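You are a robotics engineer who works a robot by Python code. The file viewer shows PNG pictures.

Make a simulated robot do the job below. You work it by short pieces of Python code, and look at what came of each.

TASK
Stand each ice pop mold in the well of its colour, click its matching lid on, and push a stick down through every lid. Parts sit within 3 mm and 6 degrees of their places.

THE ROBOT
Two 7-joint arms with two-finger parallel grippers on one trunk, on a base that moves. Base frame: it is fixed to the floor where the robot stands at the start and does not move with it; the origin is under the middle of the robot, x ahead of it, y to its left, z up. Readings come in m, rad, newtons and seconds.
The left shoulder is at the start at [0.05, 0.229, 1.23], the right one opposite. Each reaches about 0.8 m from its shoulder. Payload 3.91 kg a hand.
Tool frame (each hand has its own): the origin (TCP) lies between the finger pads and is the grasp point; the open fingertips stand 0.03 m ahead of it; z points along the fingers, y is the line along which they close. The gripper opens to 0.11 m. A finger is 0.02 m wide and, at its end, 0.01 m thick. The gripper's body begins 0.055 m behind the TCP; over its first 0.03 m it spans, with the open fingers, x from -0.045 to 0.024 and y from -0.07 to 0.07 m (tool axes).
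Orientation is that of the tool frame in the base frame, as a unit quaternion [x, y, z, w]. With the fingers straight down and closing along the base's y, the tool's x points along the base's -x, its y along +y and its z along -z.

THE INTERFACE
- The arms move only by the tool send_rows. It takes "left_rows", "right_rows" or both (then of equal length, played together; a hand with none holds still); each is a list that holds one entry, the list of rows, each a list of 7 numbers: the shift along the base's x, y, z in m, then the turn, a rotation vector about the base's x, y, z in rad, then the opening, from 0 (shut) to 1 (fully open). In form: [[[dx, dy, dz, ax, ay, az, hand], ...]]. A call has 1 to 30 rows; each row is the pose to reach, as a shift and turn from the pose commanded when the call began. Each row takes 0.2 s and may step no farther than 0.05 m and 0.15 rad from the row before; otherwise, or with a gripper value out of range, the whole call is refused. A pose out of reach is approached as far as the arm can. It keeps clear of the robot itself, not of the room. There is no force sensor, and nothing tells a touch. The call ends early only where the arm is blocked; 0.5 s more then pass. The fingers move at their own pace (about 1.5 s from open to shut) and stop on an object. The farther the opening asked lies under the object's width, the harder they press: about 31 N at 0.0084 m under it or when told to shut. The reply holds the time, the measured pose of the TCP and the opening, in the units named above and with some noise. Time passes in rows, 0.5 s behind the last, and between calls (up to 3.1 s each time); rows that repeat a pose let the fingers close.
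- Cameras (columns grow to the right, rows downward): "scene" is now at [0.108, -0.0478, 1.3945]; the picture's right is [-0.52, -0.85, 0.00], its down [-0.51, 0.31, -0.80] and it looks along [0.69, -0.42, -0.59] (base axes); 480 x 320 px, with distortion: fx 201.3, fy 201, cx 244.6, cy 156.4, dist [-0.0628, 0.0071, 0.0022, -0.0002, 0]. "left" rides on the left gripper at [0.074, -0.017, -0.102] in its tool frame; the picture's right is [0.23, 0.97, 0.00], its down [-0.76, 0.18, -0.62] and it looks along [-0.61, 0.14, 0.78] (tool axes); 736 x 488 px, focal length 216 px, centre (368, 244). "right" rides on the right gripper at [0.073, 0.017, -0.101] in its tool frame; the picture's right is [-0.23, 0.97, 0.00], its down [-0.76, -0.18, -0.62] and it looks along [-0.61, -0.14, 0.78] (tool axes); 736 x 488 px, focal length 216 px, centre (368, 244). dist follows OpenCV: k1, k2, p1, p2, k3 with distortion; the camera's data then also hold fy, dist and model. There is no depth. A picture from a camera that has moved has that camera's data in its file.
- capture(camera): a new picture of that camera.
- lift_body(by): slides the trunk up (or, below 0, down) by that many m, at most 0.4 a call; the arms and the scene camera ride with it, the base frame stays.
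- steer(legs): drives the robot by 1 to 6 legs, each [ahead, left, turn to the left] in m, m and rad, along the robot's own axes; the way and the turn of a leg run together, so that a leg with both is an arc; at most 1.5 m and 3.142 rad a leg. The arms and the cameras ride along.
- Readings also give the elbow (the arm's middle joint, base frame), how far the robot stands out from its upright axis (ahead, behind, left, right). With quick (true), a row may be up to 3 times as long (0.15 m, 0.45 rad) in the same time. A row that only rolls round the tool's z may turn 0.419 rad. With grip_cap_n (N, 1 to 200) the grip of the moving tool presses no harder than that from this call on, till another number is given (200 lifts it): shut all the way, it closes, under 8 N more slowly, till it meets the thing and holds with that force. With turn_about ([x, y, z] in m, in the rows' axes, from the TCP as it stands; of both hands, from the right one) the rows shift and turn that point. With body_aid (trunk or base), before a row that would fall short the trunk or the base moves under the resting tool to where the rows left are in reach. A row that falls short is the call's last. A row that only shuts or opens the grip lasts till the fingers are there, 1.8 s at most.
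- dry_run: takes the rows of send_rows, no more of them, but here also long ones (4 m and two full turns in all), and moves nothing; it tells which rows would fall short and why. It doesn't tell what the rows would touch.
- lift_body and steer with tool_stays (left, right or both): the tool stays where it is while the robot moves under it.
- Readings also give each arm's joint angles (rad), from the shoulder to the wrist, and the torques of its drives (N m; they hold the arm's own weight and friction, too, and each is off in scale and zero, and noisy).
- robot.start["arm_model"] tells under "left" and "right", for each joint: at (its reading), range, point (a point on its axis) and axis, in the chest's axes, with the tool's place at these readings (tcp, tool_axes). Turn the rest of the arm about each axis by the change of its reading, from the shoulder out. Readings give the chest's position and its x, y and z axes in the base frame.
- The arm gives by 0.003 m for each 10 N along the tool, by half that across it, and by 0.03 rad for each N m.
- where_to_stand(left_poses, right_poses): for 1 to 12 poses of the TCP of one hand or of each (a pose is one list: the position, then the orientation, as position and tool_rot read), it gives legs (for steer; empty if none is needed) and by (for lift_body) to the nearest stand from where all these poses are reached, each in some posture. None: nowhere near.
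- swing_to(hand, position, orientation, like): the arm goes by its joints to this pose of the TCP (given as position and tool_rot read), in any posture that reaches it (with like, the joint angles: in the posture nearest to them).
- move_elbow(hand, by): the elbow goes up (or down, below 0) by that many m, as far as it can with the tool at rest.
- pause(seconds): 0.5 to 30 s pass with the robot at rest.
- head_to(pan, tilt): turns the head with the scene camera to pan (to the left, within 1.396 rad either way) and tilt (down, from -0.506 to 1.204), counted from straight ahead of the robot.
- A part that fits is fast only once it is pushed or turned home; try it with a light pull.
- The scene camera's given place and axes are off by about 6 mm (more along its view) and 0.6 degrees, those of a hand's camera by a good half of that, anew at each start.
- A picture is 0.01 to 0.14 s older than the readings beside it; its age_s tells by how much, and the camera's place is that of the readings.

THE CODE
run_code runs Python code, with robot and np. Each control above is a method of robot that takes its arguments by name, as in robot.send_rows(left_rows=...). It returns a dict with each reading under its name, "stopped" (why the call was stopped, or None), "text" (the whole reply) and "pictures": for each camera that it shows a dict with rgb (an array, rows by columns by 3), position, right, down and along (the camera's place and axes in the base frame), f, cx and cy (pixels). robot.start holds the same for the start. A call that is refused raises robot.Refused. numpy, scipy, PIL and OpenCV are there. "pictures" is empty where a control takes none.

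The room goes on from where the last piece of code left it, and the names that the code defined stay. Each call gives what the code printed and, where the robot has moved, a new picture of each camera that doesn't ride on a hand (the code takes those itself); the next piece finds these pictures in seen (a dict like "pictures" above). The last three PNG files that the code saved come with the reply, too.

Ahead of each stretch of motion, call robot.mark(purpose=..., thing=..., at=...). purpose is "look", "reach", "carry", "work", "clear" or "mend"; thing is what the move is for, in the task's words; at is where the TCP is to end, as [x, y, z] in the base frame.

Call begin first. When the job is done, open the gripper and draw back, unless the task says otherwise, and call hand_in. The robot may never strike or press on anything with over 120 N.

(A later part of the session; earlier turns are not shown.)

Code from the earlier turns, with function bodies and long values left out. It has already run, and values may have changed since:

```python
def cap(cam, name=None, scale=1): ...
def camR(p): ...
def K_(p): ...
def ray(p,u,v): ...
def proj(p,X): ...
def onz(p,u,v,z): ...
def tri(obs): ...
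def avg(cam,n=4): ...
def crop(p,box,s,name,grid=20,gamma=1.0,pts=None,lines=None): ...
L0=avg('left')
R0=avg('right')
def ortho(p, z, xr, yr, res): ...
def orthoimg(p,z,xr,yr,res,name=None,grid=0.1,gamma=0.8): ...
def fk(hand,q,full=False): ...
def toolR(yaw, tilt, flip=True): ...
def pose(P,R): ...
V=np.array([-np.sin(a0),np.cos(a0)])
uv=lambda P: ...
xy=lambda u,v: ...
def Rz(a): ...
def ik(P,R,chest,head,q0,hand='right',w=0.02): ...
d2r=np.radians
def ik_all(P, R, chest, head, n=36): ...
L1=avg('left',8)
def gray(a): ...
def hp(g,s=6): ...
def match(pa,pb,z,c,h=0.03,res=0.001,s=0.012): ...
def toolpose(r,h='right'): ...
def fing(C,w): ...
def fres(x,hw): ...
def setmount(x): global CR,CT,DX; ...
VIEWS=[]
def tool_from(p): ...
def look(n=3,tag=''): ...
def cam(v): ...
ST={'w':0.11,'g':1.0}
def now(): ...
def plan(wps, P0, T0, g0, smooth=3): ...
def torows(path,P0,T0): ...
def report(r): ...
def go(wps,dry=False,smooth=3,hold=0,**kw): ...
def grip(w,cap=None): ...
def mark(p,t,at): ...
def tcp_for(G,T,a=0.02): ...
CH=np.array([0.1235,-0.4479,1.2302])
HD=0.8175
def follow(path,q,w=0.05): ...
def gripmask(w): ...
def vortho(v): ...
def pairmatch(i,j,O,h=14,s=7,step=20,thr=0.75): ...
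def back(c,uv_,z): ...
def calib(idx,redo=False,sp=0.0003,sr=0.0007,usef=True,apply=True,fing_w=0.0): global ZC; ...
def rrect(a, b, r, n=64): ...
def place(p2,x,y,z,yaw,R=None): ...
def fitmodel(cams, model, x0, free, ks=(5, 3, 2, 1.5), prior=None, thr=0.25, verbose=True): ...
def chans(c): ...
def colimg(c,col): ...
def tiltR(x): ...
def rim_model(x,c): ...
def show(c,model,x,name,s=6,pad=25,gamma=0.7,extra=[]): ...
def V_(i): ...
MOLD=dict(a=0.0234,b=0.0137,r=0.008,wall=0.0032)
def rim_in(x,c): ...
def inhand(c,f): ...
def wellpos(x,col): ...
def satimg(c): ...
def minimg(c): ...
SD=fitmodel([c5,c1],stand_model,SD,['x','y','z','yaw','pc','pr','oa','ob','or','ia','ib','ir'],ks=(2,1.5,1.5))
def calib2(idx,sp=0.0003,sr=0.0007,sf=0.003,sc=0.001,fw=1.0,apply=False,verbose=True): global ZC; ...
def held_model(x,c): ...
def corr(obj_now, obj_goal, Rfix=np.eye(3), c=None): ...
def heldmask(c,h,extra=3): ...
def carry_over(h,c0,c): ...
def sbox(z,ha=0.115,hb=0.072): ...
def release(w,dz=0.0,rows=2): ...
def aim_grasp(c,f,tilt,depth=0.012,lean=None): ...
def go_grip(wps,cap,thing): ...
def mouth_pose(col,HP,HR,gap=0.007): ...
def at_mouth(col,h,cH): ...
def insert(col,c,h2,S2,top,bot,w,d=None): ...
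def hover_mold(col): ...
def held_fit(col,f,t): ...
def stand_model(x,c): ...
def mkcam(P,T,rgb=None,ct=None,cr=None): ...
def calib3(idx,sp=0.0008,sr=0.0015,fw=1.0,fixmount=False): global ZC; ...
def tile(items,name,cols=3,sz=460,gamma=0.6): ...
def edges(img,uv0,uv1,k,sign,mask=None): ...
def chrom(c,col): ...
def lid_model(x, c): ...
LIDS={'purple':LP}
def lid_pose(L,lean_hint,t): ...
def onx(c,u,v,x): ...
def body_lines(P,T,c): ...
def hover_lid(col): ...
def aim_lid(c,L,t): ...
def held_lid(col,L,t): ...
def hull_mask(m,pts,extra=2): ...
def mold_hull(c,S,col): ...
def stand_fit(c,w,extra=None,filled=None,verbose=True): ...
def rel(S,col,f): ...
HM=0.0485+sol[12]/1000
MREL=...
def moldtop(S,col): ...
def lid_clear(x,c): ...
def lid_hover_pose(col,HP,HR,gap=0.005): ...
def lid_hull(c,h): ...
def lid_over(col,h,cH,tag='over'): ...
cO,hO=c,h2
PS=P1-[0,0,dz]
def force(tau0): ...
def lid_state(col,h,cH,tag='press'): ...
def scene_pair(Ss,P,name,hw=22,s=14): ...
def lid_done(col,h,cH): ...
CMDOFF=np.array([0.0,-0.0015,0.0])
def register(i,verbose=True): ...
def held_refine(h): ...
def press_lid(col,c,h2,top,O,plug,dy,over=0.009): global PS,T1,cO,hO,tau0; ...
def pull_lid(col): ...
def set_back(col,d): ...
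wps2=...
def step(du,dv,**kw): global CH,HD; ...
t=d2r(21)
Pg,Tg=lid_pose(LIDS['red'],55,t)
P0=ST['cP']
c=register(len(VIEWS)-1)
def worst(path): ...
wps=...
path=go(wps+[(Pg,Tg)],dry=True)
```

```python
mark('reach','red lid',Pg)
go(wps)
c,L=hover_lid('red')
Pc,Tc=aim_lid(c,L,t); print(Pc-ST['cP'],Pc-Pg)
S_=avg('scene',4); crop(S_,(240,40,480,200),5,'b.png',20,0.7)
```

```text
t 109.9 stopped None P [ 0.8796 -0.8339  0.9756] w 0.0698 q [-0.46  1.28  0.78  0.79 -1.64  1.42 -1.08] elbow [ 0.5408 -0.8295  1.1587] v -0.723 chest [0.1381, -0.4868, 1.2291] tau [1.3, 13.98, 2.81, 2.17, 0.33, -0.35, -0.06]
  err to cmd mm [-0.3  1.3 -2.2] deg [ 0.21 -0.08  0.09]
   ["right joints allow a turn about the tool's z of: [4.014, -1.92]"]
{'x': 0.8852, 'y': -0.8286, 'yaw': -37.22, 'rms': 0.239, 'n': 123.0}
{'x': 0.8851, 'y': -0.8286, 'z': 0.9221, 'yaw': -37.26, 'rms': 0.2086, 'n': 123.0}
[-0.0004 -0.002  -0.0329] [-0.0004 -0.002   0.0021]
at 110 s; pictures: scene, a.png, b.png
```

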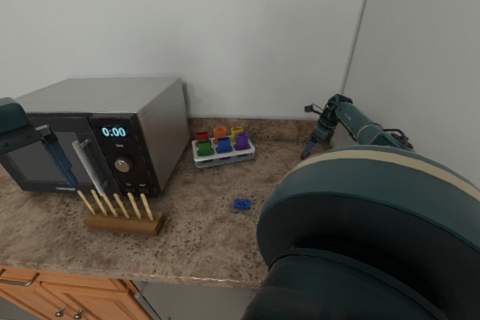

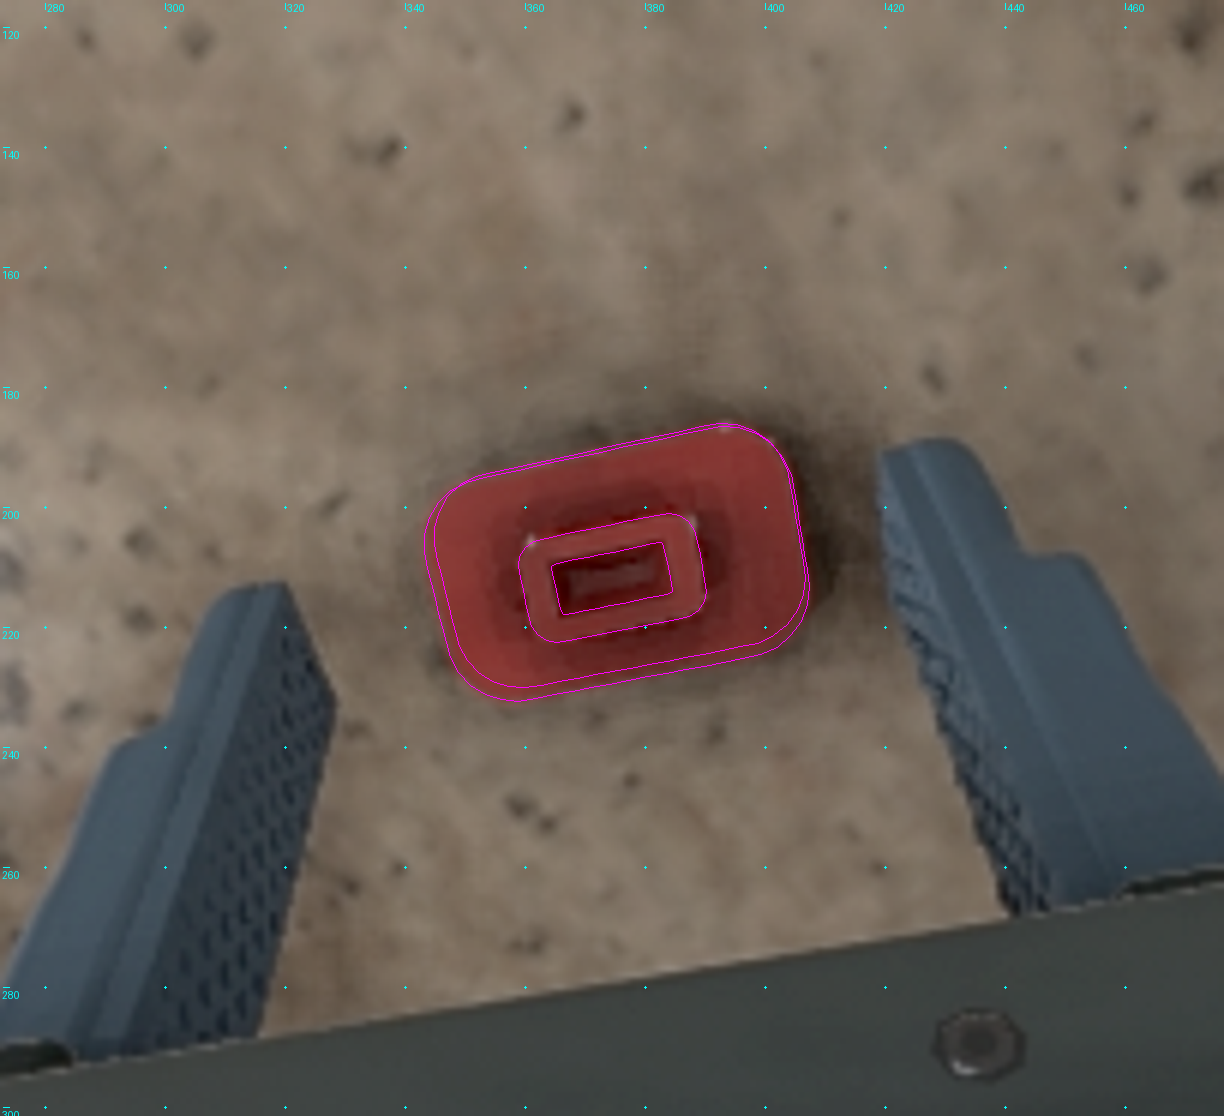

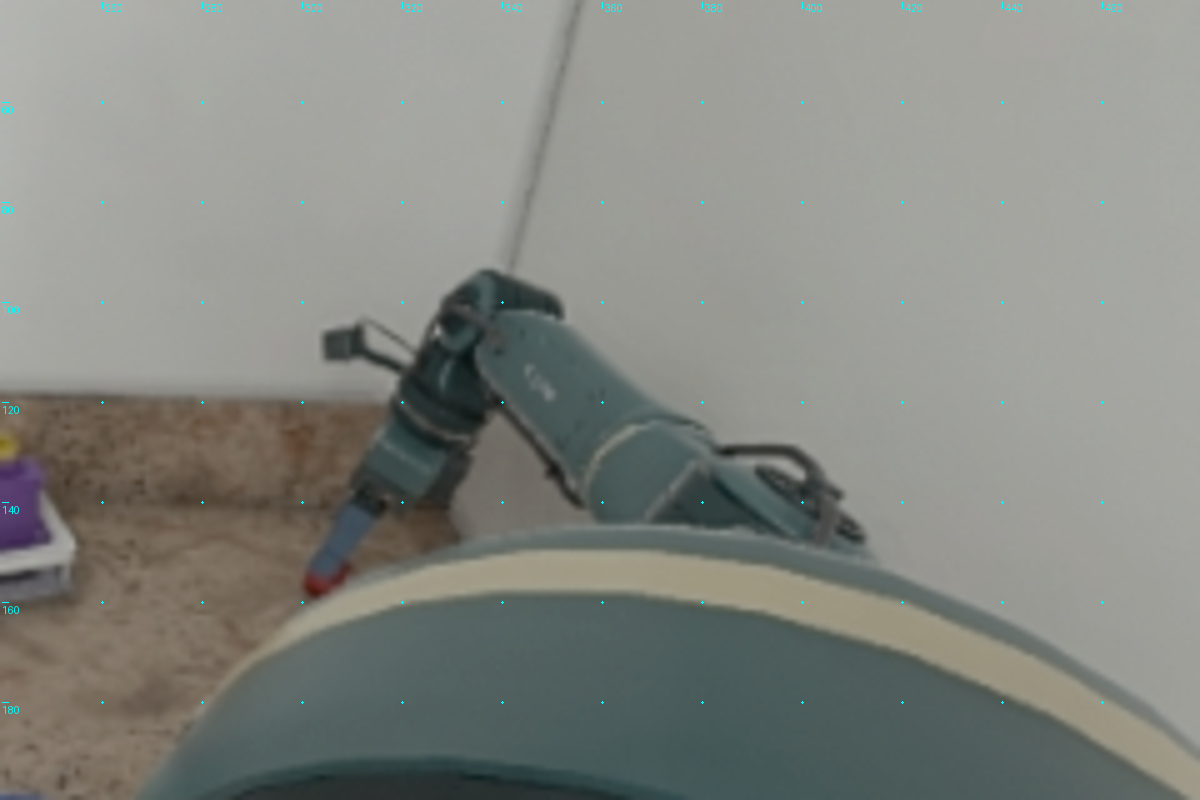

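```python
Pc=Pc-[0,0,0.0007]
go_grip([(Pc+[0,0,0.015],Tc,0.066,0.5),(Pc,Tc,0.064,0.35)],200,'red lid')
cH,h=held_lid('red',L,t); cH,h=held_refine(h); HP,HR=inhand(cH,h)
Pw,Tw=lid_hover_pose('red',HP,HR); Pw=Pw+CMDOFF; P0=ST['cP']
wps=[(P0+[0,0,0.035],None),(np.r_[0.917,-0.795,1.025],toolR(d2r(42),t)),(np.r_[0.965,-0.675,1.078],toolR(d2r(20),t)),(np.r_[0.965,-0.5,1.082],Tw),(np.r_[Pw[:2],1.075],Tw),(Pw,Tw,None,0.4)]
path=go(wps,dry=True); print(np.c_[np.array([p[0] for p in path]),worst(path)].round(3))
```

```text
t 111.9 stopped None P [ 0.8804 -0.8364  0.9429] w 0.0507 q [-0.37  1.26  0.62  0.73 -1.6   1.34 -1.13] elbow [ 0.5486 -0.8258  1.1462] v -0.718 chest [0.138, -0.4868, 1.2291] tau [2.26, 14.99, 2.74, 2.22, 0.25, -0.25, -0.12]
  err to cmd mm [ 1.   0.9 -1.4] deg [ 0.01 -0.21  0.08]
   ["right joints allow a turn about the tool's z of: [4.014, -1.745]"]
{'x': 0.8859, 'y': -0.8292, 'yaw': -37.35, 'rms': 0.3773, 'n': 124.0}
{'x': 0.8859, 'y': -0.8292, 'z': 0.922, 'yaw': -37.39, 'rms': 0.3767, 'n': 124.0}
in hand [ 0.0009 -0.0001  0.0228] nominal [0.0014 0.0003 0.0227]
register 422 [-0.08  1.38  0.56 -1.11  1.56 -0.13] mad 0.1
{'x': 0.8857, 'y': -0.8279, 'rms': 0.4886, 'n': 80.0}
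in hand [ 0.0008 -0.0001  0.0229]
15 rows: every row is in reach
[[ 0.88  -0.837  0.956  0.582 -0.725 -0.731]
 [ 0.888 -0.827  0.982  0.578 -0.724 -0.719]
 [ 0.906 -0.805  1.012  0.575 -0.716 -0.691]
 [ 0.925 -0.773  1.034  0.571 -0.702 -0.651]
 [ 0.941 -0.735  1.051  0.567 -0.686 -0.606]
 [ 0.955 -0.697  1.067  0.566 -0.664 -0.559]
 [ 0.963 -0.656  1.077  0.565 -0.642 -0.512]
 [ 0.965 -0.613  1.079  0.561 -0.621 -0.465]
 [ 0.965 -0.568  1.08   0.561 -0.596 -0.418]
 [ 0.965 -0.524  1.081  0.564 -0.566 -0.372]
 [ 0.963 -0.48   1.08   0.57  -0.534 -0.327]
 [ 0.961 -0.442  1.075  0.576 -0.503 -0.289]
 [ 0.959 -0.422  1.063  0.58  -0.487 -0.27 ]
 [ 0.959 -0.419  1.051  0.58  -0.485 -0.267]
 [ 0.959 -0.419  1.046  0.58  -0.485 -0.267]]
at 112 s; pictures: scene, a.png
```

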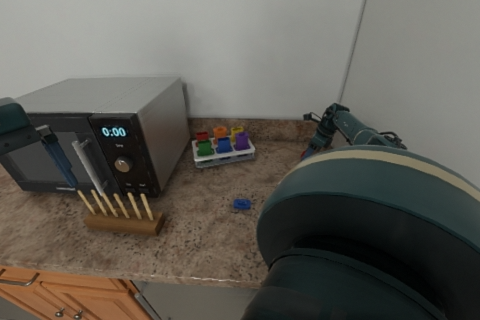

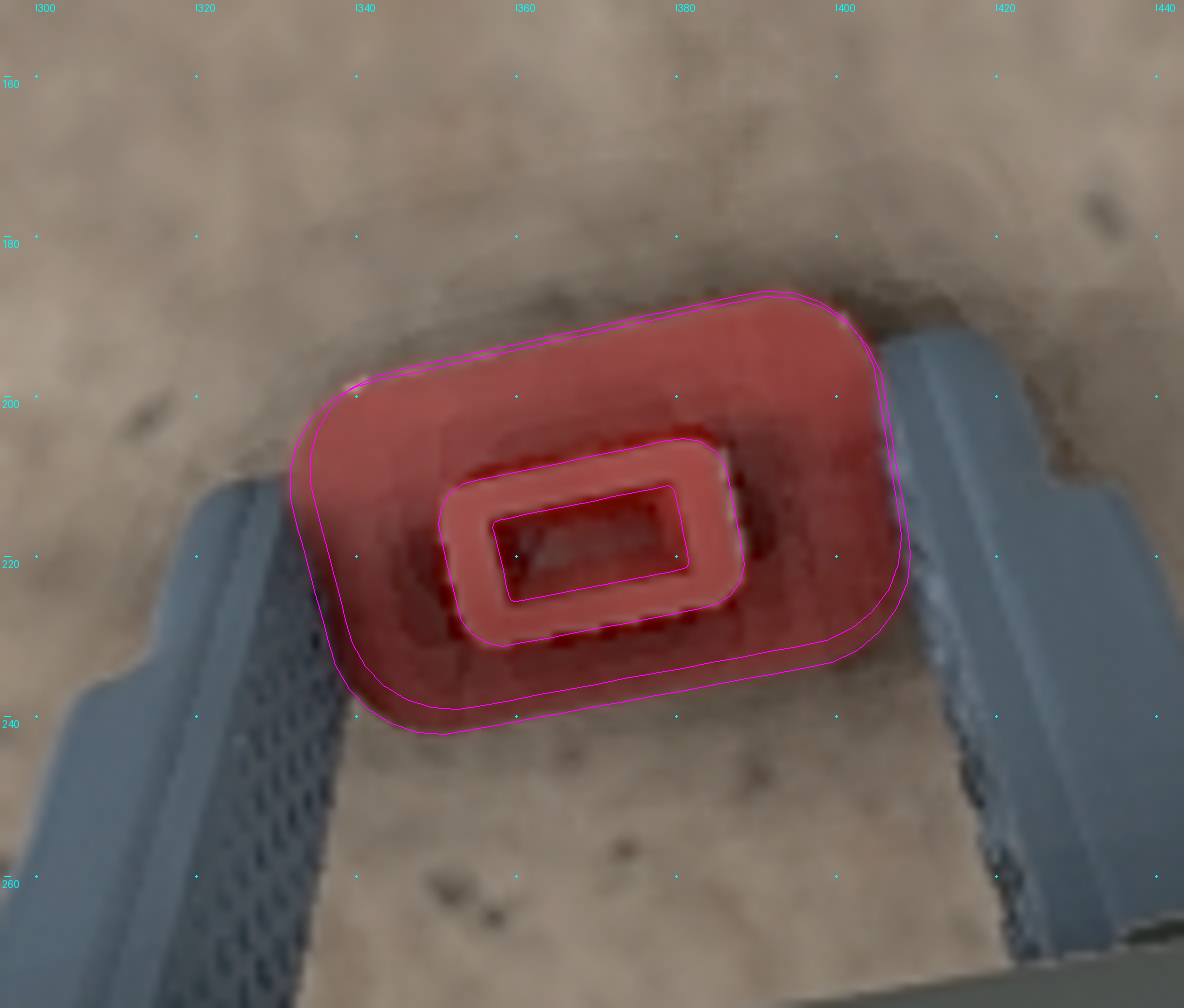

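```python
mark('carry','red lid',Pw-[0,0,0.011])
go(wps)
c,h2,S,top,O,plug,dy=lid_over('red',h,cH); SH=avg('scene',10)
go([(ST['cP']-[0,0,0.021],None,None,0.3)],dry=True);
```

```text
t 115.5 stopped None P [ 0.9593 -0.4184  1.0458] w 0.0507 q [-1.16  2.56  0.12  0.76 -0.51  0.86  0.38] elbow [ 0.6284 -0.5418  1.3133] v -0.424 chest [0.1386, -0.4878, 1.229] tau [16.97, 2.87, 0.79, -4.96, -0.09, -0.4, -0.13]
  err to cmd mm [ 0.3  0.9 -0.6] deg [-0.23 -0.34  0.06]
   ["right joints allow a turn about the tool's z of: [0.0, 0.0]"]
{'x': 0.9682, 'y': -0.4172, 'rms': 0.4347, 'n': 78.0}
lid shift in hand mm [0.03 0.02 0.01]
{'x': 0.9455, 'y': -0.4928, 'z': 0.9596, 'yaw': 8.16, 'rms': 0.2586, 'n': 159.0}
mold-lid mm [-0.17  0.91] plate top above rim 18.68 dyaw 0.05 tilt [-0.23 -0.34]
4 rows: right hand would fall short: row 2, 3, 4 (row 2: joint 1, 2 at its end (1 is at the shoulder); short by 0.008 m and 0.0 rad; another posture of the arm reaches the last pose; with body_aid the robot looks for a place from which the rows are in reach)
at 116 s; pictures: scene, a.png
```

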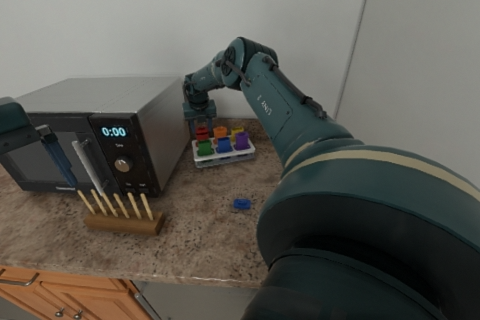

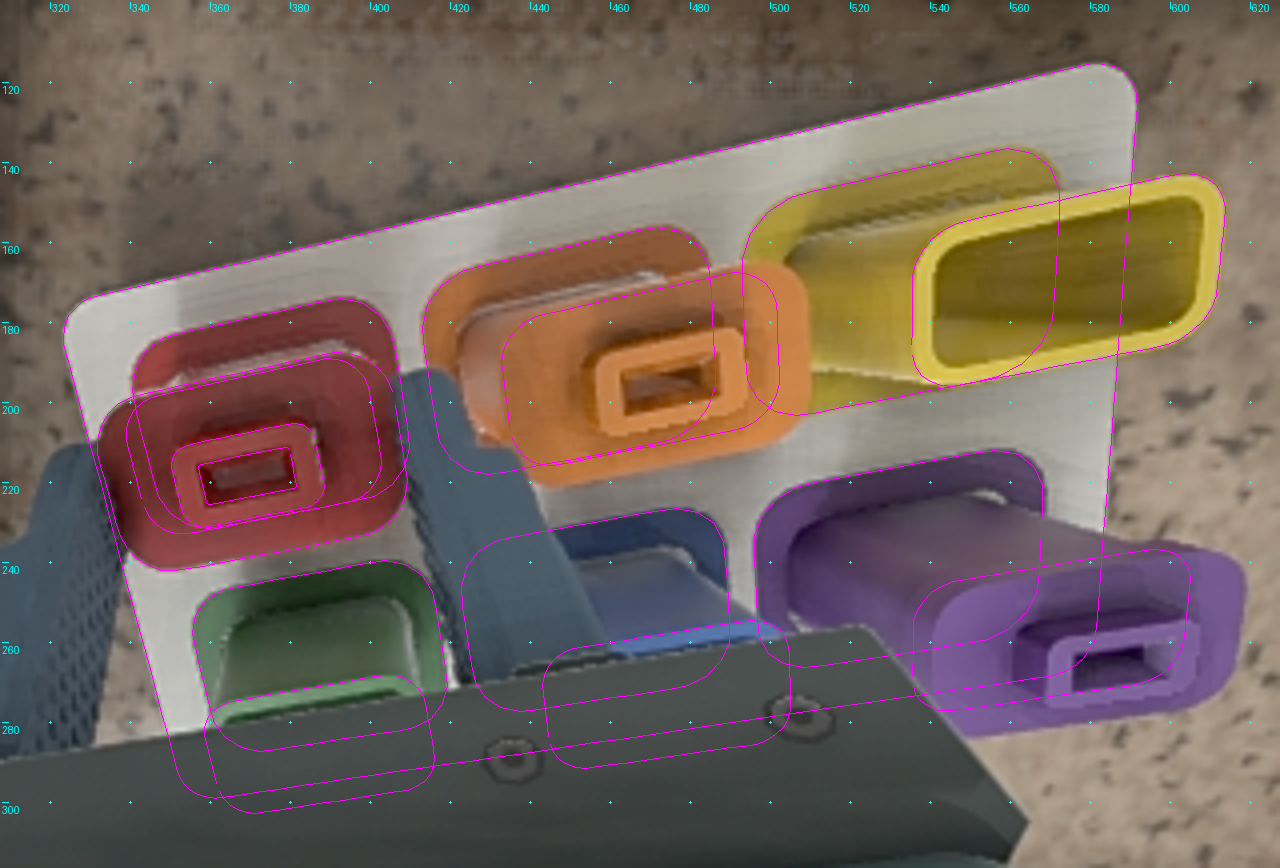

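```python
H,e=tri([(L0,275,132),(R0,435.5,196),(L1,335,100)]); print('handle',H,uv(H),e)
ch=CH+np.r_[xy(-0.002,0.14),0]
for nm,(P,T) in dict(red_press=(ST['cP']-[0,0,0.022],ST['cT']),yel=lid_pose(LIDS['yellow'],-48,d2r(20)),blue=lid_pose(LIDS['blue'],-14,d2r(16)),green=lid_pose(LIDS['green'],55,d2r(18)),
    st1=(np.array([0.612,-0.282,1.06]),toolR(d2r(-10),d2r(20))),st6=(np.array([0.642,-0.11,1.06]),toolR(d2r(-10),d2r(20)))).items():
    print(nm)
    o=[(m,q,el) for m,q,el in ik_all(P,T,ch,HD,24) if q[5]>0 and el[2]>1.1 and m>0.03]
    for m,q,el in o: print('  %.2f'%m,q.round(2),el.round(2),'v %.2f'%uv(el)[1])
```

```text
handle [ 0.4874 -0.2396  0.8272] [ 0.5216 -0.1513] [array([-5.2,  3.2]), array([ 3.1, -7.4]), array([-3.5,  2.3])]
red_press
  0.14 [ 2.08  0.43  2.42  1.16  0.72  0.66 -0.49] [ 0.63 -0.38  1.35] v -0.27
  0.10 [-0.89  2.47 -0.37  1.16 -0.11  0.57 -0.01] [ 0.64 -0.46  1.36] v -0.34
  0.23 [-0.84  2.33 -0.18  1.16 -0.53  0.61  0.24] [ 0.64 -0.5   1.36] v -0.38
  0.33 [-0.82  2.19  0.03  1.16 -0.89  0.71  0.42] [ 0.65 -0.53  1.34] v -0.41
  0.29 [-0.86  2.05  0.28  1.16 -1.19  0.84  0.52] [ 0.65 -0.56  1.31] v -0.44
  0.07 [ 2.12  1.22 -2.49  1.16 -1.43  0.98  0.57] [ 0.65 -0.58  1.28] v -0.46
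  0.13 [-1.02  1.93  0.65  1.16 -1.43  0.98  0.57] [ 0.65 -0.58  1.28] v -0.46
  0.64 [ 1.75  1.3  -1.92  1.16 -1.65  1.12  0.57] [ 0.65 -0.6   1.24] v -0.47
  0.74 [ 1.22  1.3  -1.19  1.16 -1.86  1.26  0.54] [ 0.64 -0.6   1.2 ] v -0.48
  0.61 [ 0.87  1.21 -0.63  1.16 -2.07  1.4   0.49] [ 0.64 -0.59  1.16] v -0.47
  0.49 [ 0.72  1.08 -0.27  1.16 -2.27  1.52  0.4 ] [ 0.64 -0.57  1.13] v -0.45
  0.37 [ 0.68  0.94 -0.02  1.16 -2.49  1.62  0.3 ] [ 0.63 -0.54  1.1 ] v -0.43
  0.44 [ 1.16  0.26  1.09  1.16  2.38  1.57 -0.51] [ 0.62 -0.33  1.12] v -0.22
  0.55 [ 1.29  0.2   1.28  1.16  2.17  1.46 -0.6 ] [ 0.62 -0.31  1.15] v -0.20
  0.58 [ 1.43  0.18  1.48  1.16  1.96  1.33 -0.67] [ 0.62 -0.3   1.19] v -0.19
  0.58 [ 1.58  0.18  1.67  1.16  1.76  1.19 -0.72] [ 0.62 -0.3   1.23] v -0.19
  0.61 [ 1.72  0.21  1.87  1.16  1.55  1.05 -0.73] [ 0.62 -0.31  1.27] v -0.19
  0.51 [ 1.85  0.26  2.06  1.16  1.32  0.91 -0.71] [ 0.63 -0.33  1.3 ] v -0.21
  0.32 [ 1.97  0.34  2.24  1.16  1.05  0.77 -0.63] [ 0.63 -0.35  1.33] v -0.24
yel
  0.15 [ 2.14  0.75  1.9   2.36  2.3   0.81 -1.83] [ 0.65 -0.49  1.34] v -0.37
  0.15 [-1.01  2.39 -1.24  2.36  2.3   0.81 -1.83] [ 0.65 -0.49  1.34] v -0.37
  0.15 [ 2.46  0.82  1.77  2.36  2.4   0.63 -2.09] [ 0.62 -0.54  1.38] v -0.42
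  0.15 [-0.68  2.33 -1.37  2.36  2.4   0.63 -2.09] [ 0.62 -0.54  1.38] v -0.42
  0.15 [ 2.81  0.85  1.62  2.36  2.63  0.49 -2.46] [ 0.58 -0.59  1.41] v -0.48
  0.15 [-0.33  2.3  -1.52  2.36  2.63  0.49 -2.46] [ 0.58 -0.59  1.41] v -0.48
  0.07 [ 0.37  2.35 -1.82  2.36 -2.79  0.44  2.67] [ 0.48 -0.69  1.42] v -0.59
  0.15 [ 0.69  2.42 -1.93  2.36 -2.49  0.56  2.22] [ 0.42 -0.72  1.4 ] v -0.64
  0.05 [ 0.97  2.51 -2.    2.36 -2.33  0.73  1.92] [ 0.37 -0.75  1.36] v -0.68
  0.15 [ 1.33  0.46  2.04  2.36  2.31  1.37 -1.28] [ 0.65 -0.38  1.16] v -0.26
  0.15 [ 1.58  0.56  2.03  2.36  2.27  1.18 -1.45] [ 0.67 -0.41  1.22] v -0.29
  0.15 [ 1.84  0.67  1.98  2.36  2.26  0.99 -1.62] [ 0.67 -0.44  1.28] v -0.32
blue
  0.16 [ 2.29  0.41  2.29  2.36  2.36  0.49 -2.11] [ 0.61 -0.4   1.4 ] v -0.29
  0.13 [ 2.49  0.57  2.3   2.36  2.73  0.35 -2.62] [ 0.61 -0.47  1.42] v -0.36
  0.16 [-0.16  2.27 -0.95  2.36 -2.45  0.43  2.31] [ 0.57 -0.61  1.41] v -0.50
  0.16 [ 0.19  2.15 -1.12  2.36 -2.24  0.61  1.96] [ 0.55 -0.67  1.38] v -0.56
  0.16 [ 0.63  2.07 -1.4   2.36 -2.17  0.81  1.74] [ 0.52 -0.72  1.34] v -0.61
  0.16 [ 1.13  2.07 -1.73  2.36 -2.15  1.01  1.57] [ 0.49 -0.75  1.28] v -0.65
  0.16 [ 1.58  2.14 -2.01  2.36 -2.18  1.22  1.41] [ 0.46 -0.76  1.22] v -0.67
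  0.16 [ 1.93  2.26 -2.18  2.36 -2.23  1.42  1.27] [ 0.43 -0.76  1.15] v -0.68
  0.16 [ 1.25 -0.19  1.81  2.36  2.26  1.48 -1.15] [ 0.53 -0.23  1.13] v -0.13
  0.16 [ 1.48 -0.11  1.95  2.36  2.19  1.29 -1.31] [ 0.56 -0.23  1.19] v -0.13
  0.16 [ 1.69 -0.01  2.07  2.36  2.16  1.08 -1.46] [ 0.58 -0.25  1.26] v -0.15
  0.16 [ 1.9   0.11  2.17  2.36  2.16  0.88 -1.62] [ 0.6  -0.29  1.32] v -0.18
  0.16 [ 2.09  0.26  2.24  2.36  2.21  0.68 -1.82] [ 0.61 -0.34  1.37] v -0.23
green
  0.20 [ 2.05  0.87  1.84  1.84  1.52  1.18 -2.81] [ 0.66 -0.52  1.31] v -0.39
  0.06 [-1.09  2.28 -1.3   1.84  1.52  1.18 -2.81] [ 0.66 -0.52  1.31] v -0.39
  0.23 [ 2.37  0.91  1.75  1.84  1.35  0.97 -2.77] [ 0.63 -0.55  1.35] v -0.43
  0.23 [-0.77  2.23 -1.39  1.84  1.35  0.97 -2.77] [ 0.63 -0.55  1.35] v -0.43
  0.26 [ 2.71  0.94  1.65  1.84  1.14  0.77 -2.68] [ 0.6  -0.59  1.38] v -0.48
  0.32 [-0.43  2.2  -1.49  1.84  1.14  0.77 -2.68] [ 0.6  -0.59  1.38] v -0.48
  0.37 [-0.09  2.2  -1.61  1.84  0.84  0.59 -2.5 ] [ 0.56 -0.64  1.4 ] v -0.53
  0.35 [ 0.26  2.22 -1.73  1.84  0.39  0.47 -2.16] [ 0.52 -0.68  1.39] v -0.58
  0.30 [ 0.58  2.26 -1.82  1.84 -0.2   0.45 -1.68] [ 0.47 -0.72  1.38] v -0.62
  0.25 [ 0.88  2.32 -1.88  1.84 -0.71  0.54 -1.28] [ 0.43 -0.75  1.35] v -0.66
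  0.18 [ 1.16  2.38 -1.91  1.84 -1.05  0.71 -1.05] [ 0.39 -0.77  1.31] v -0.69
  0.11 [ 1.41  2.45 -1.92  1.84 -1.29  0.9  -0.94] [ 0.36 -0.78  1.26] v -0.70
  0.04 [ 1.66  2.52 -1.9   1.84 -1.47  1.11 -0.89] [ 0.34 -0.78  1.2 ] v -0.71
  0.21 [ 1.24  0.67  1.92  1.84  1.99  1.8  -2.69] [ 0.66 -0.45  1.15] v -0.33
  0.24 [ 1.49  0.74  1.92  1.84  1.83  1.6  -2.76] [ 0.67 -0.46  1.21] v -0.34
  0.20 [ 1.76  0.81  1.89  1.84  1.68  1.39 -2.8 ] [ 0.67 -0.48  1.26] v -0.36
st1
  0.12 [-0.54  2.44  0.39  2.35 -1.55  1.06  2.25] [ 0.6  -0.5   1.43] v -0.39
  0.04 [ 2.44  0.91 -2.52  2.35 -1.64  1.3   2.25] [ 0.63 -0.53  1.37] v -0.41
  0.16 [-0.7   2.23  0.62  2.35 -1.64  1.3   2.25] [ 0.63 -0.53  1.37] v -0.41
  0.16 [ 2.12  1.08 -2.15  2.35 -1.73  1.54  2.22] [ 0.65 -0.54  1.31] v -0.42
  0.13 [-1.02  2.07  0.99  2.35 -1.73  1.54  2.22] [ 0.65 -0.54  1.31] v -0.42
  0.16 [ 1.61  1.15 -1.57  2.35 -1.83  1.78  2.17] [ 0.66 -0.55  1.23] v -0.43
st6
  0.24 [ 2.15  0.42 -2.33  1.72 -1.4   1.22  2.1 ] [ 0.62 -0.36  1.38] v -0.25
  0.49 [ 1.97  0.54 -2.07  1.72 -1.58  1.42  2.11] [ 0.64 -0.38  1.33] v -0.26
  0.39 [ 1.75  0.61 -1.78  1.72 -1.74  1.62  2.1 ] [ 0.66 -0.39  1.27] v -0.27
  0.19 [ 1.51  0.62 -1.47  1.72 -1.92  1.82  2.04] [ 0.66 -0.39  1.22] v -0.27
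at 116 s; pictures: none, as the robot has not moved
```

```python
mark('carry','red lid',Pw-[0,0,0.011])
go([(ST['cP']+[0,0,0.018],None,None,0.4)],smooth=2)
step(-0.002,0.14,tool_stays='right')
c,h2,S,top,O,plug,dy=lid_over('red',h,cH)
```

```text
t 116.4 stopped None P [ 0.9602 -0.4164  1.0634] w 0.0507 q [-1.13  2.56  0.12  0.73 -0.51  0.9   0.36] elbow [ 0.6282 -0.5442  1.3211] v -0.427 chest [0.1386, -0.4878, 1.2289] tau [17.06, 3.31, 0.73, -4.81, 0.0, -0.4, -0.16]
  err to cmd mm [ 1.2  2.9 -1. ] deg [-0.14 -0.02  0.23]
   ["right joints allow a turn about the tool's z of: [2.618, -3.491]"]
base [ 0.1347 -0.4898  0.816 ] -> [ 0.1571 -0.3525  0.813 ] uv [ 0.2159 -0.3199] stands out [0.535, 0.295, 0.295, 0.685]
t 119.8 stopped None P [ 0.9589 -0.4187  1.0634] w 0.0507 q [-0.74  2.31 -0.13  1.15 -0.66  0.73  0.29] elbow [ 0.6362 -0.5181  1.3672] v -0.400 chest [0.1591, -0.3512, 1.2283] tau [11.97, 8.21, 1.7, -4.44, -0.01, -0.48, -0.11]
  err to cmd mm [-0.   0.7 -1. ] deg [-0.09  0.01  0.05]
{'x': 0.9678, 'y': -0.4174, 'rms': 0.4113, 'n': 78.0}
lid shift in hand mm [0.03 0.03 0.01]
{'x': 0.946, 'y': -0.4905, 'z': 0.9606, 'yaw': 8.18, 'rms': 0.1822, 'n': 150.0}
mold-lid mm [0.81 3.44] plate top above rim 35.28 dyaw 0.08 tilt [-0.09  0.01]
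at 120 s; pictures: scene, a.png
```

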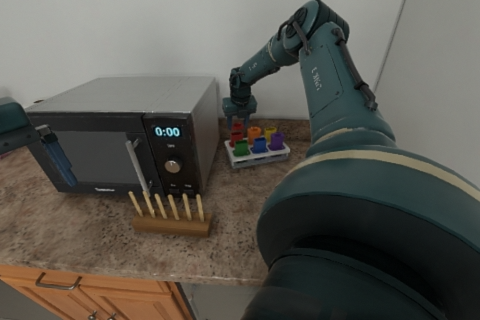

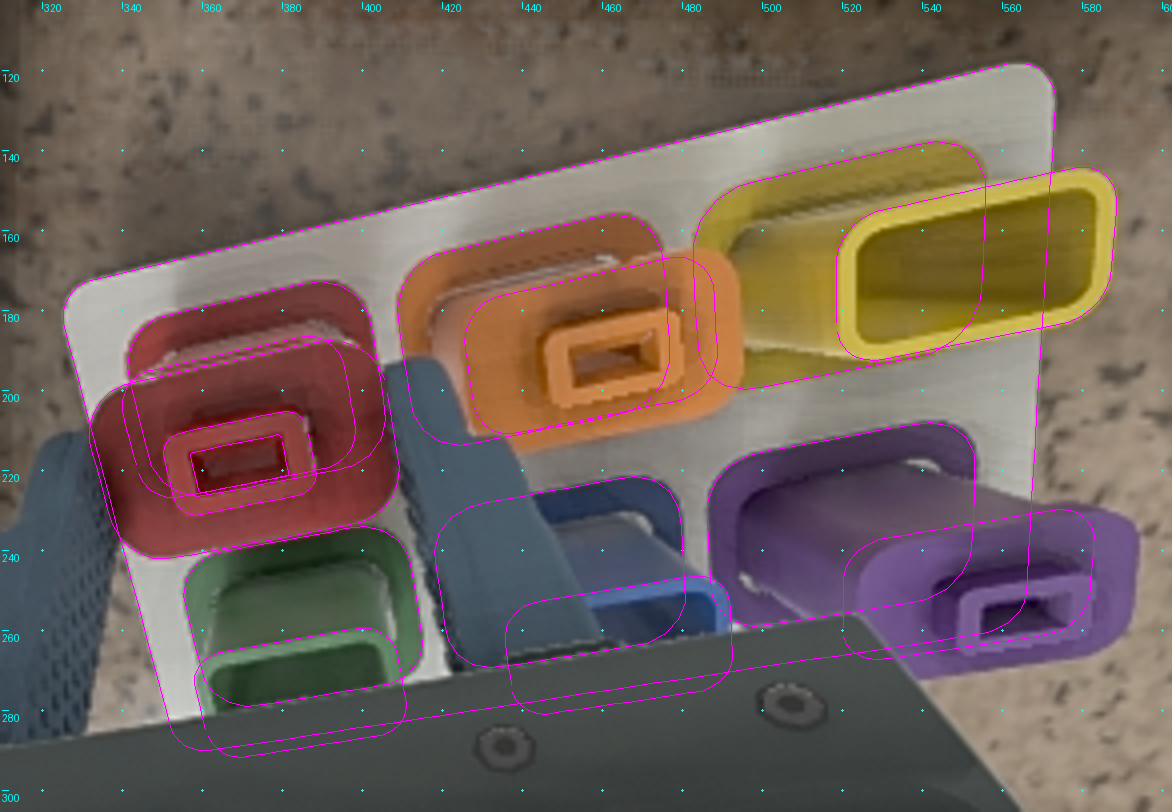

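```python
P1,T1=corr(plug,np.r_[top[:2],plug[2]],Rz(dy),c); P1=P1-[0,0,(O-top)[2]-0.0182]
go([(P1,T1,None,0.3)],smooth=2)
c,h2,S,top,O,plug,dy=lid_over('red',h,cH); SH=avg('scene',10)
go([(ST['cP']-[0,0,0.021],None,None,0.3)],dry=True);
```

```text
t 120.9 stopped None P [ 0.9606 -0.4164  1.0454] w 0.0507 q [-0.8   2.31 -0.11  1.14 -0.65  0.7   0.3 ] elbow [ 0.6401 -0.5116  1.3615] v -0.393 chest [0.1591, -0.3508, 1.2283] tau [12.7, 7.25, 1.53, -3.97, -0.04, -0.47, -0.15]
  err to cmd mm [ 0.8 -0.5 -1.9] deg [-0.17  0.01  0.04]
   ["right joints allow a turn about the tool's z of: [3.142, -3.491]"]
{'x': 0.9694, 'y': -0.4151, 'rms': 0.4038, 'n': 77.0}
lid shift in hand mm [0.04 0.03 0.02]
{'x': 0.9467, 'y': -0.4913, 'z': 0.9597, 'yaw': 8.29, 'rms': 0.2557, 'n': 158.0}
mold-lid mm [-0.34  0.46] plate top above rim 18.17 dyaw 0.12 tilt [-0.17  0.01]
4 rows: every row is in reach
at 121 s; pictures: scene, a.png
```

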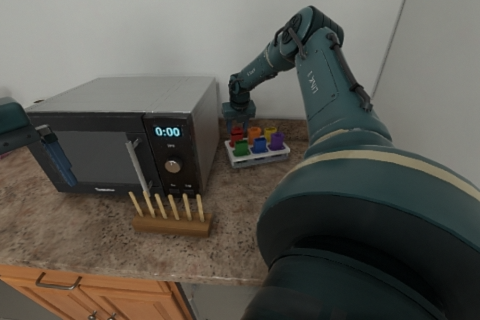

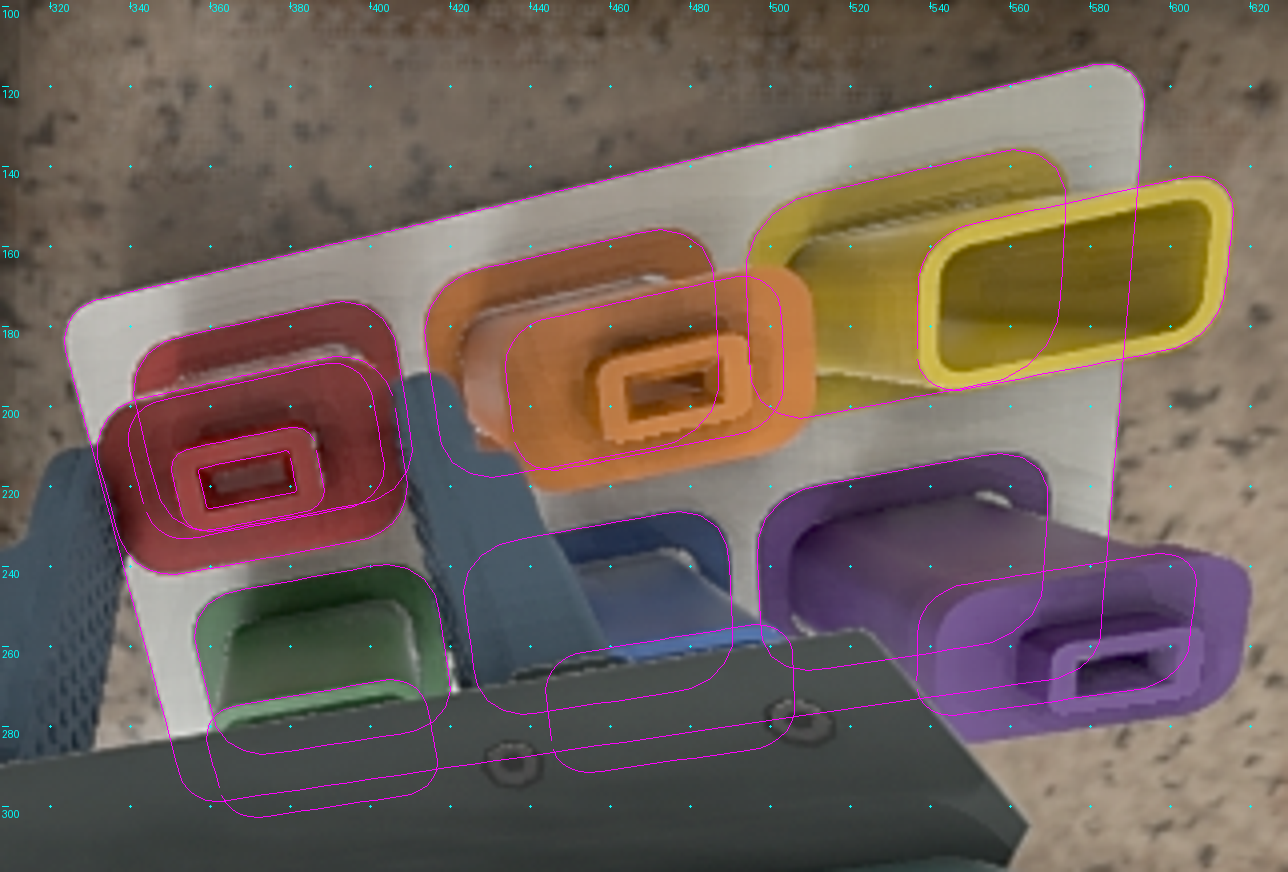

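```python
c,h2,S=press_lid('red',c,h2,top,O,plug,dy,over=0.0095)
def pull_lid(col):
    mark('work',col+' lid',PS+[0,0,0.01])
    go([(PS+[0,0,0.010],T1,None,0.2)],smooth=2)
    Sb=avg('scene',10); scene_pair([SH,Sb],wellpos(SD,col)+[0,0,0.01],'b.png',18,18)
    c=look(4,col+' lid pull'); h1=carry_over(hO,cO,c); S=stand_fit(c,ST['w'],[lid_hull(c,h1)]); top,yw=moldtop(S,col)
    d=np.array([h1['x'],h1['y'],h1['z']])-wellpos(S,col)-[0,0,HM]; print('lid over well mm',(d*1000).round(2)); return d
hb=carry_over(hO,cO,c); above=hb['z']-moldtop(S,'red')[0][2]
if above<0.0085: d=pull_lid('red')
```

```text
t 122.5 stopped None P [ 0.9615 -0.4154  1.0394] w 0.0507 q [-0.82  2.31 -0.12  1.15 -0.66  0.64  0.32] elbow [ 0.6399 -0.5094  1.3563] v -0.391 chest [0.1567, -0.3508, 1.2292] tau [1.29, 3.89, 0.53, 2.72, 0.56, 0.95, -0.06]
  err to cmd mm [ 2.1  0.6 11.8] deg [-0.01 -1.79 -0.25]
   ["right joints allow a turn about the tool's z of: [3.142, -3.491]"]
force on hand [-4.4 -6.8 26.6]
{'x': 0.9715, 'y': -0.4143, 'z': 1.0207, 'yaw': -81.72, 'rms': 0.2868, 'n': 93.0, 'rx': 0.57, 'ry': -3.06}
lid shift in hand mm [ 0.65  0.16 -0.95]
{'x': 0.9468, 'y': -0.4921, 'z': 0.9603, 'yaw': 8.16, 'rms': 0.2249, 'n': 154.0}
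lid-mold mm [ 1.84  1.31 12.91] by hand [ 1.59  1.43 11.78]
at 123 s; pictures: scene, a.png
```

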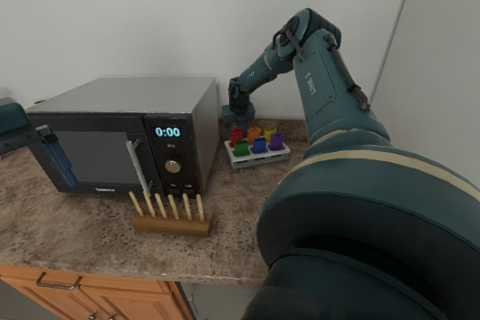

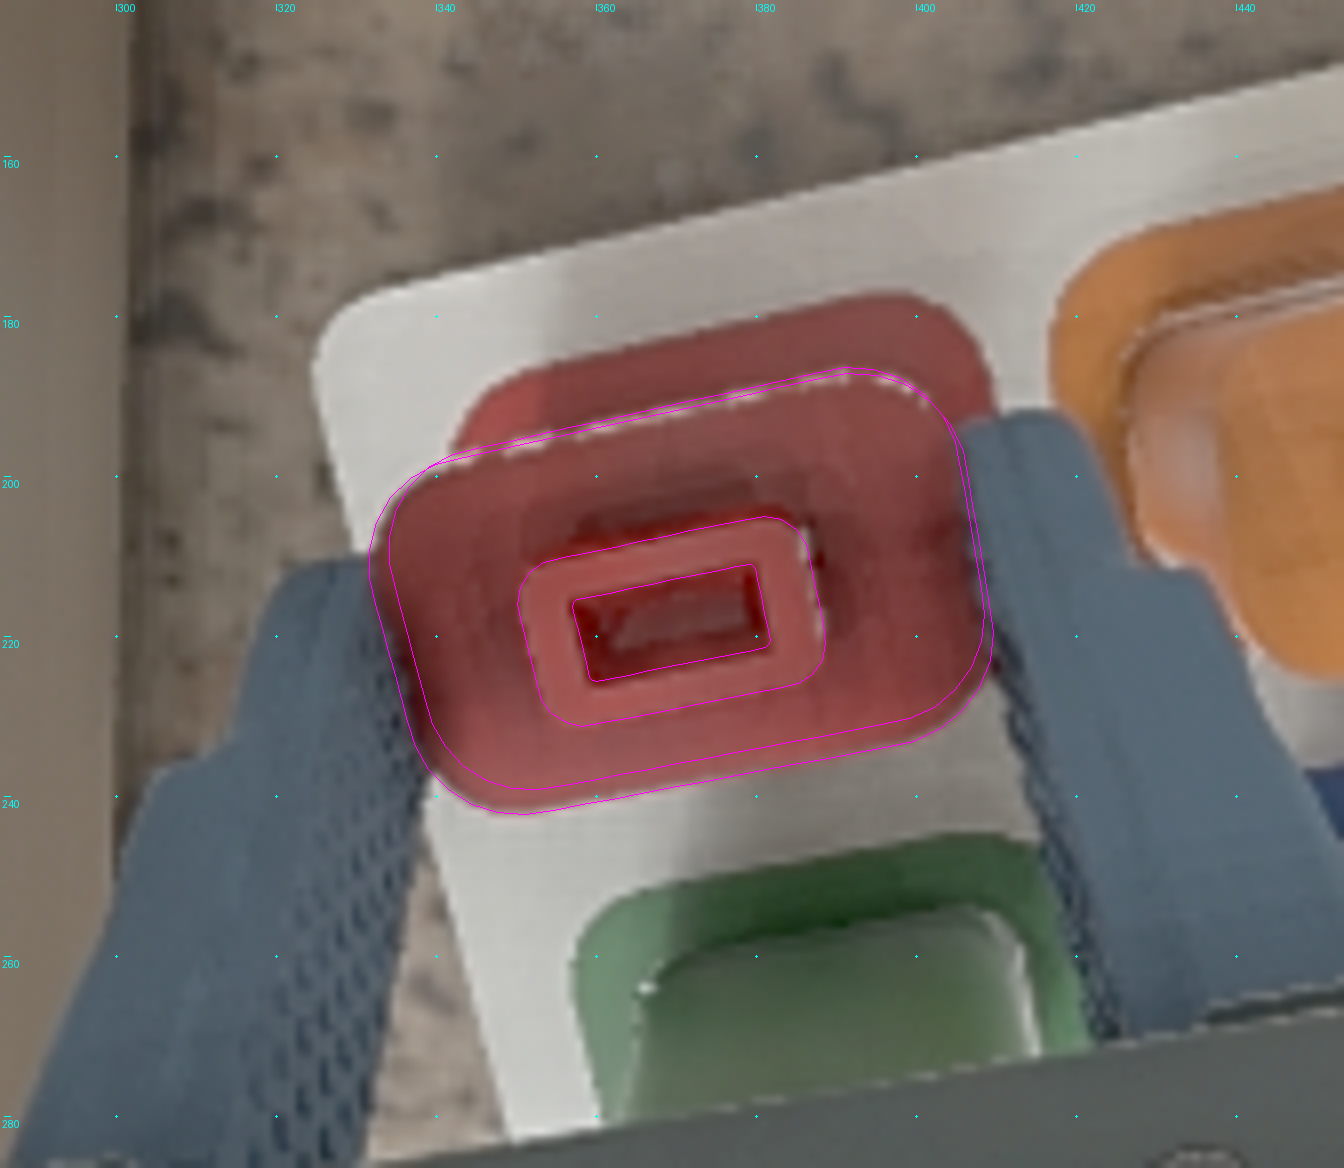

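```python
mark('mend','red lid',PS+[-0.016,-0.002,0.03])
go([(PS+[0,0,0.012],T1,None,0.25),(PS+[-0.016,-0.0023,0.03],T1,None,0.4)],smooth=2)
c,h2,S,top,O,plug,dy=lid_over('red',hO,cO,'mend')
c['mask']=hull_mask(gripmask(ST['w']),lid_hull(c,h2),2)
f=fitmodel([c],rim_model,dict(MOLD,x=top[0],y=top[1],z=top[2],yaw=S['yaw']+np.pi/2,col='red'),['x','y','yaw'],ks=(3,2,1.5)); c.pop('mask')
print(rel(S,'red',f).round(2),MREL['red'])
show(c,rim_model,f,'b.png',9,40,0.6)
```

```text
t 123.9 stopped None P [ 0.9428 -0.4185  1.0663] w 0.0507 q [-0.67  2.33 -0.19  1.25 -0.68  0.69  0.34] elbow [ 0.6242 -0.5205  1.3809] v -0.404 chest [0.1595, -0.3498, 1.2274] tau [12.05, 8.91, 1.68, -4.47, 0.0, -0.34, -0.15]
  err to cmd mm [-0.7 -0.8 -0.8] deg [-0.12 -0.05 -0.12]
   ["right joints allow a turn about the tool's z of: [2.967, -3.491]"]
{'x': 0.9516, 'y': -0.4173, 'rms': 0.4173, 'n': 78.0}
lid shift in hand mm [-0.03  0.01 -0.01]
{'x': 0.9463, 'y': -0.4929, 'z': 0.9607, 'yaw': 8.2, 'rms': 0.2085, 'n': 158.0}
mold-lid mm [17.22  0.93] plate top above rim 37.96 dyaw 0.07 tilt [-0.12 -0.05]
{'x': 0.968, 'y': -0.4165, 'yaw': 99.26, 'rms': 0.2881, 'n': 37.0}
[-0.32  1.3  46.45  1.06] [0.0005 0.0013 0.0464 0.0044]
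at 124 s; pictures: scene, a.png, b.png
```

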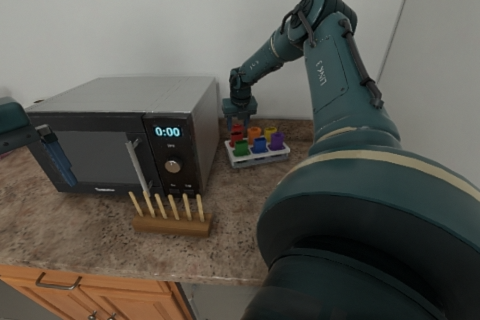

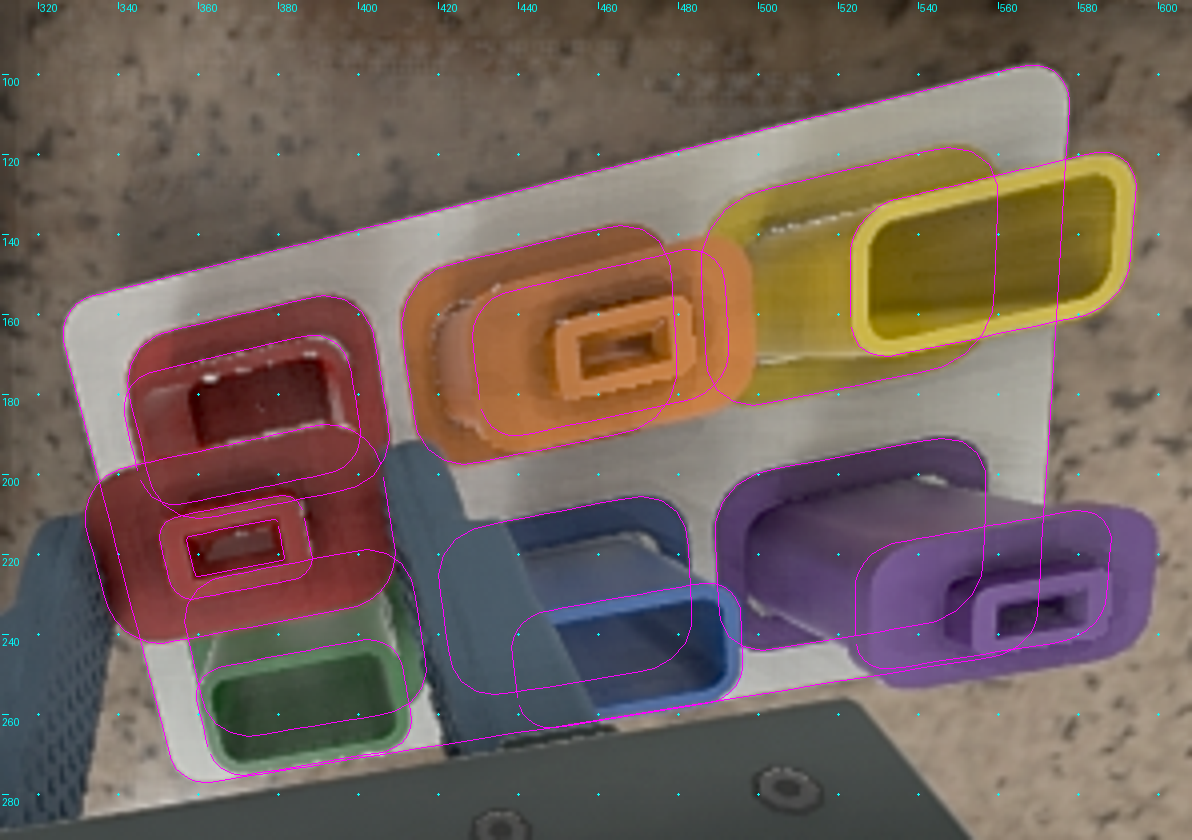

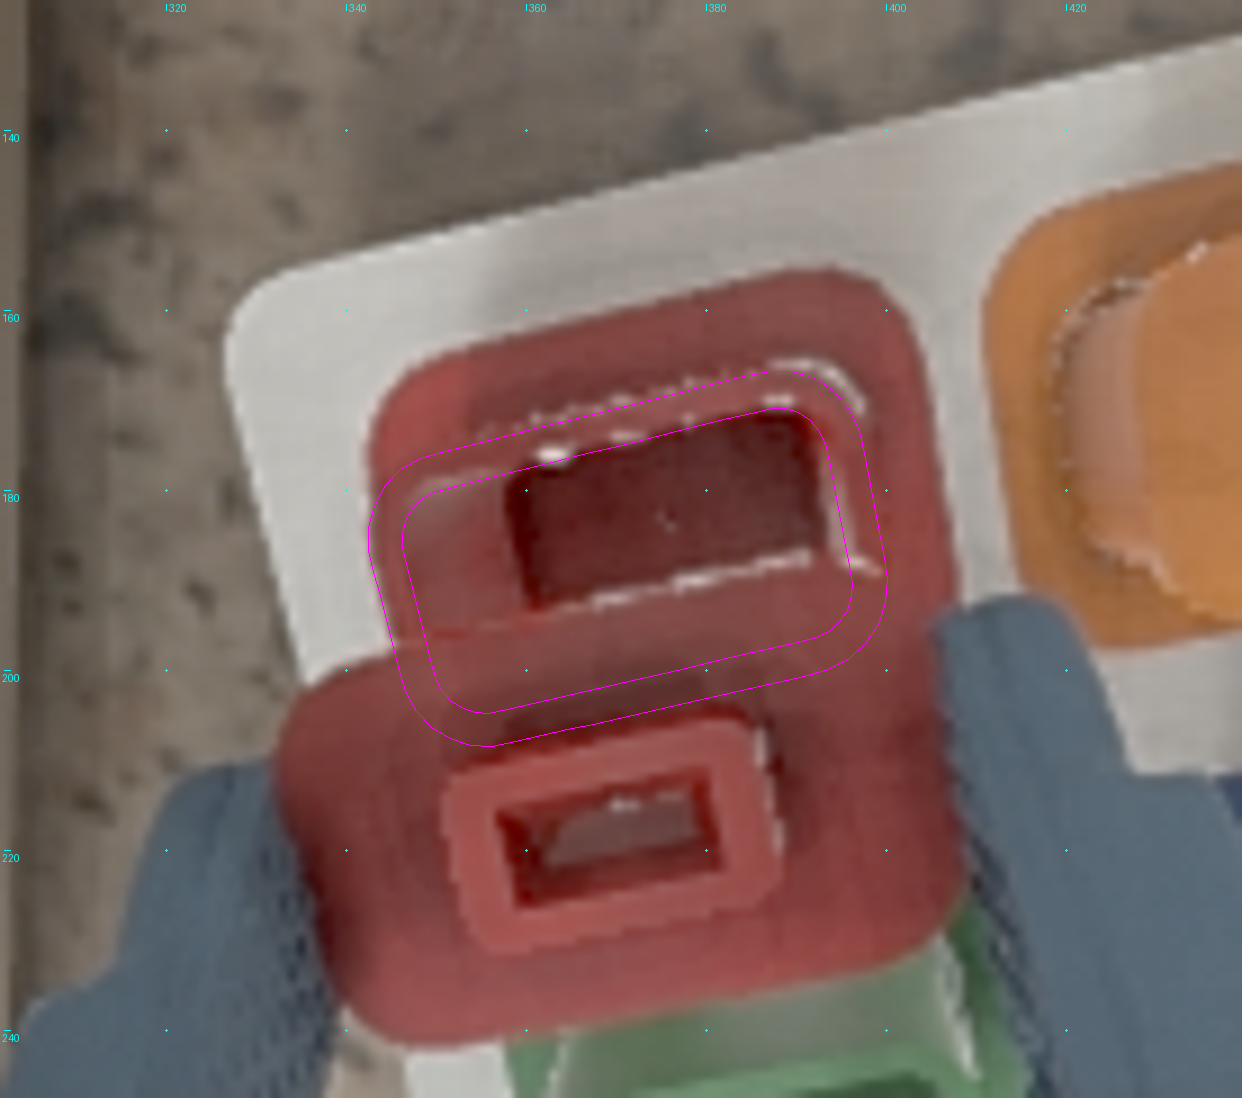

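```python
cM=c
for z in(0.9245,):
    P=onz(c,375.6,183.2,S['z']-0.960+z); print('dot',(Rz(-S['yaw'])@(P-wellpos(S,'red'))*1000).round(2))
c8=avg('right',12); c['rgb']=c8['rgb']
for k in [k for k in c if k.startswith(('c_','lum','lg','sat','mn'))]: c.pop(k)
a=c['rgb'][150:205,332:410].astype(float); g=np.log(a.sum(2)); g=np.clip((g-np.percentile(g,1))/(np.percentile(g,88)-np.percentile(g,1)),0,1)
cc=dict(c); rgb=c['rgb'].copy(); rgb[150:205,332:410]=(g[...,None]*255).astype(np.uint8); cc['rgb']=rgb
top,yw=moldtop(S,'red'); f0=dict(MOLD,x=top[0],y=top[1],z=top[2],yaw=yw,col='red',a=0.024,b=0.014,wall=0.0036)
crop(cc,(332,150,410,205),14,'a.png',10,1.0,lines=[proj(c,m[0]) for m in held_model(f0,c)]+[proj(c,rim_model(f0,c)[1][0])])
crop(cc,(332,150,410,205),14,'b.png',10,1.0)
```

```text
dot [ -0.05   1.12 -35.5 ]
at 124 s; pictures: a.png, b.png
```

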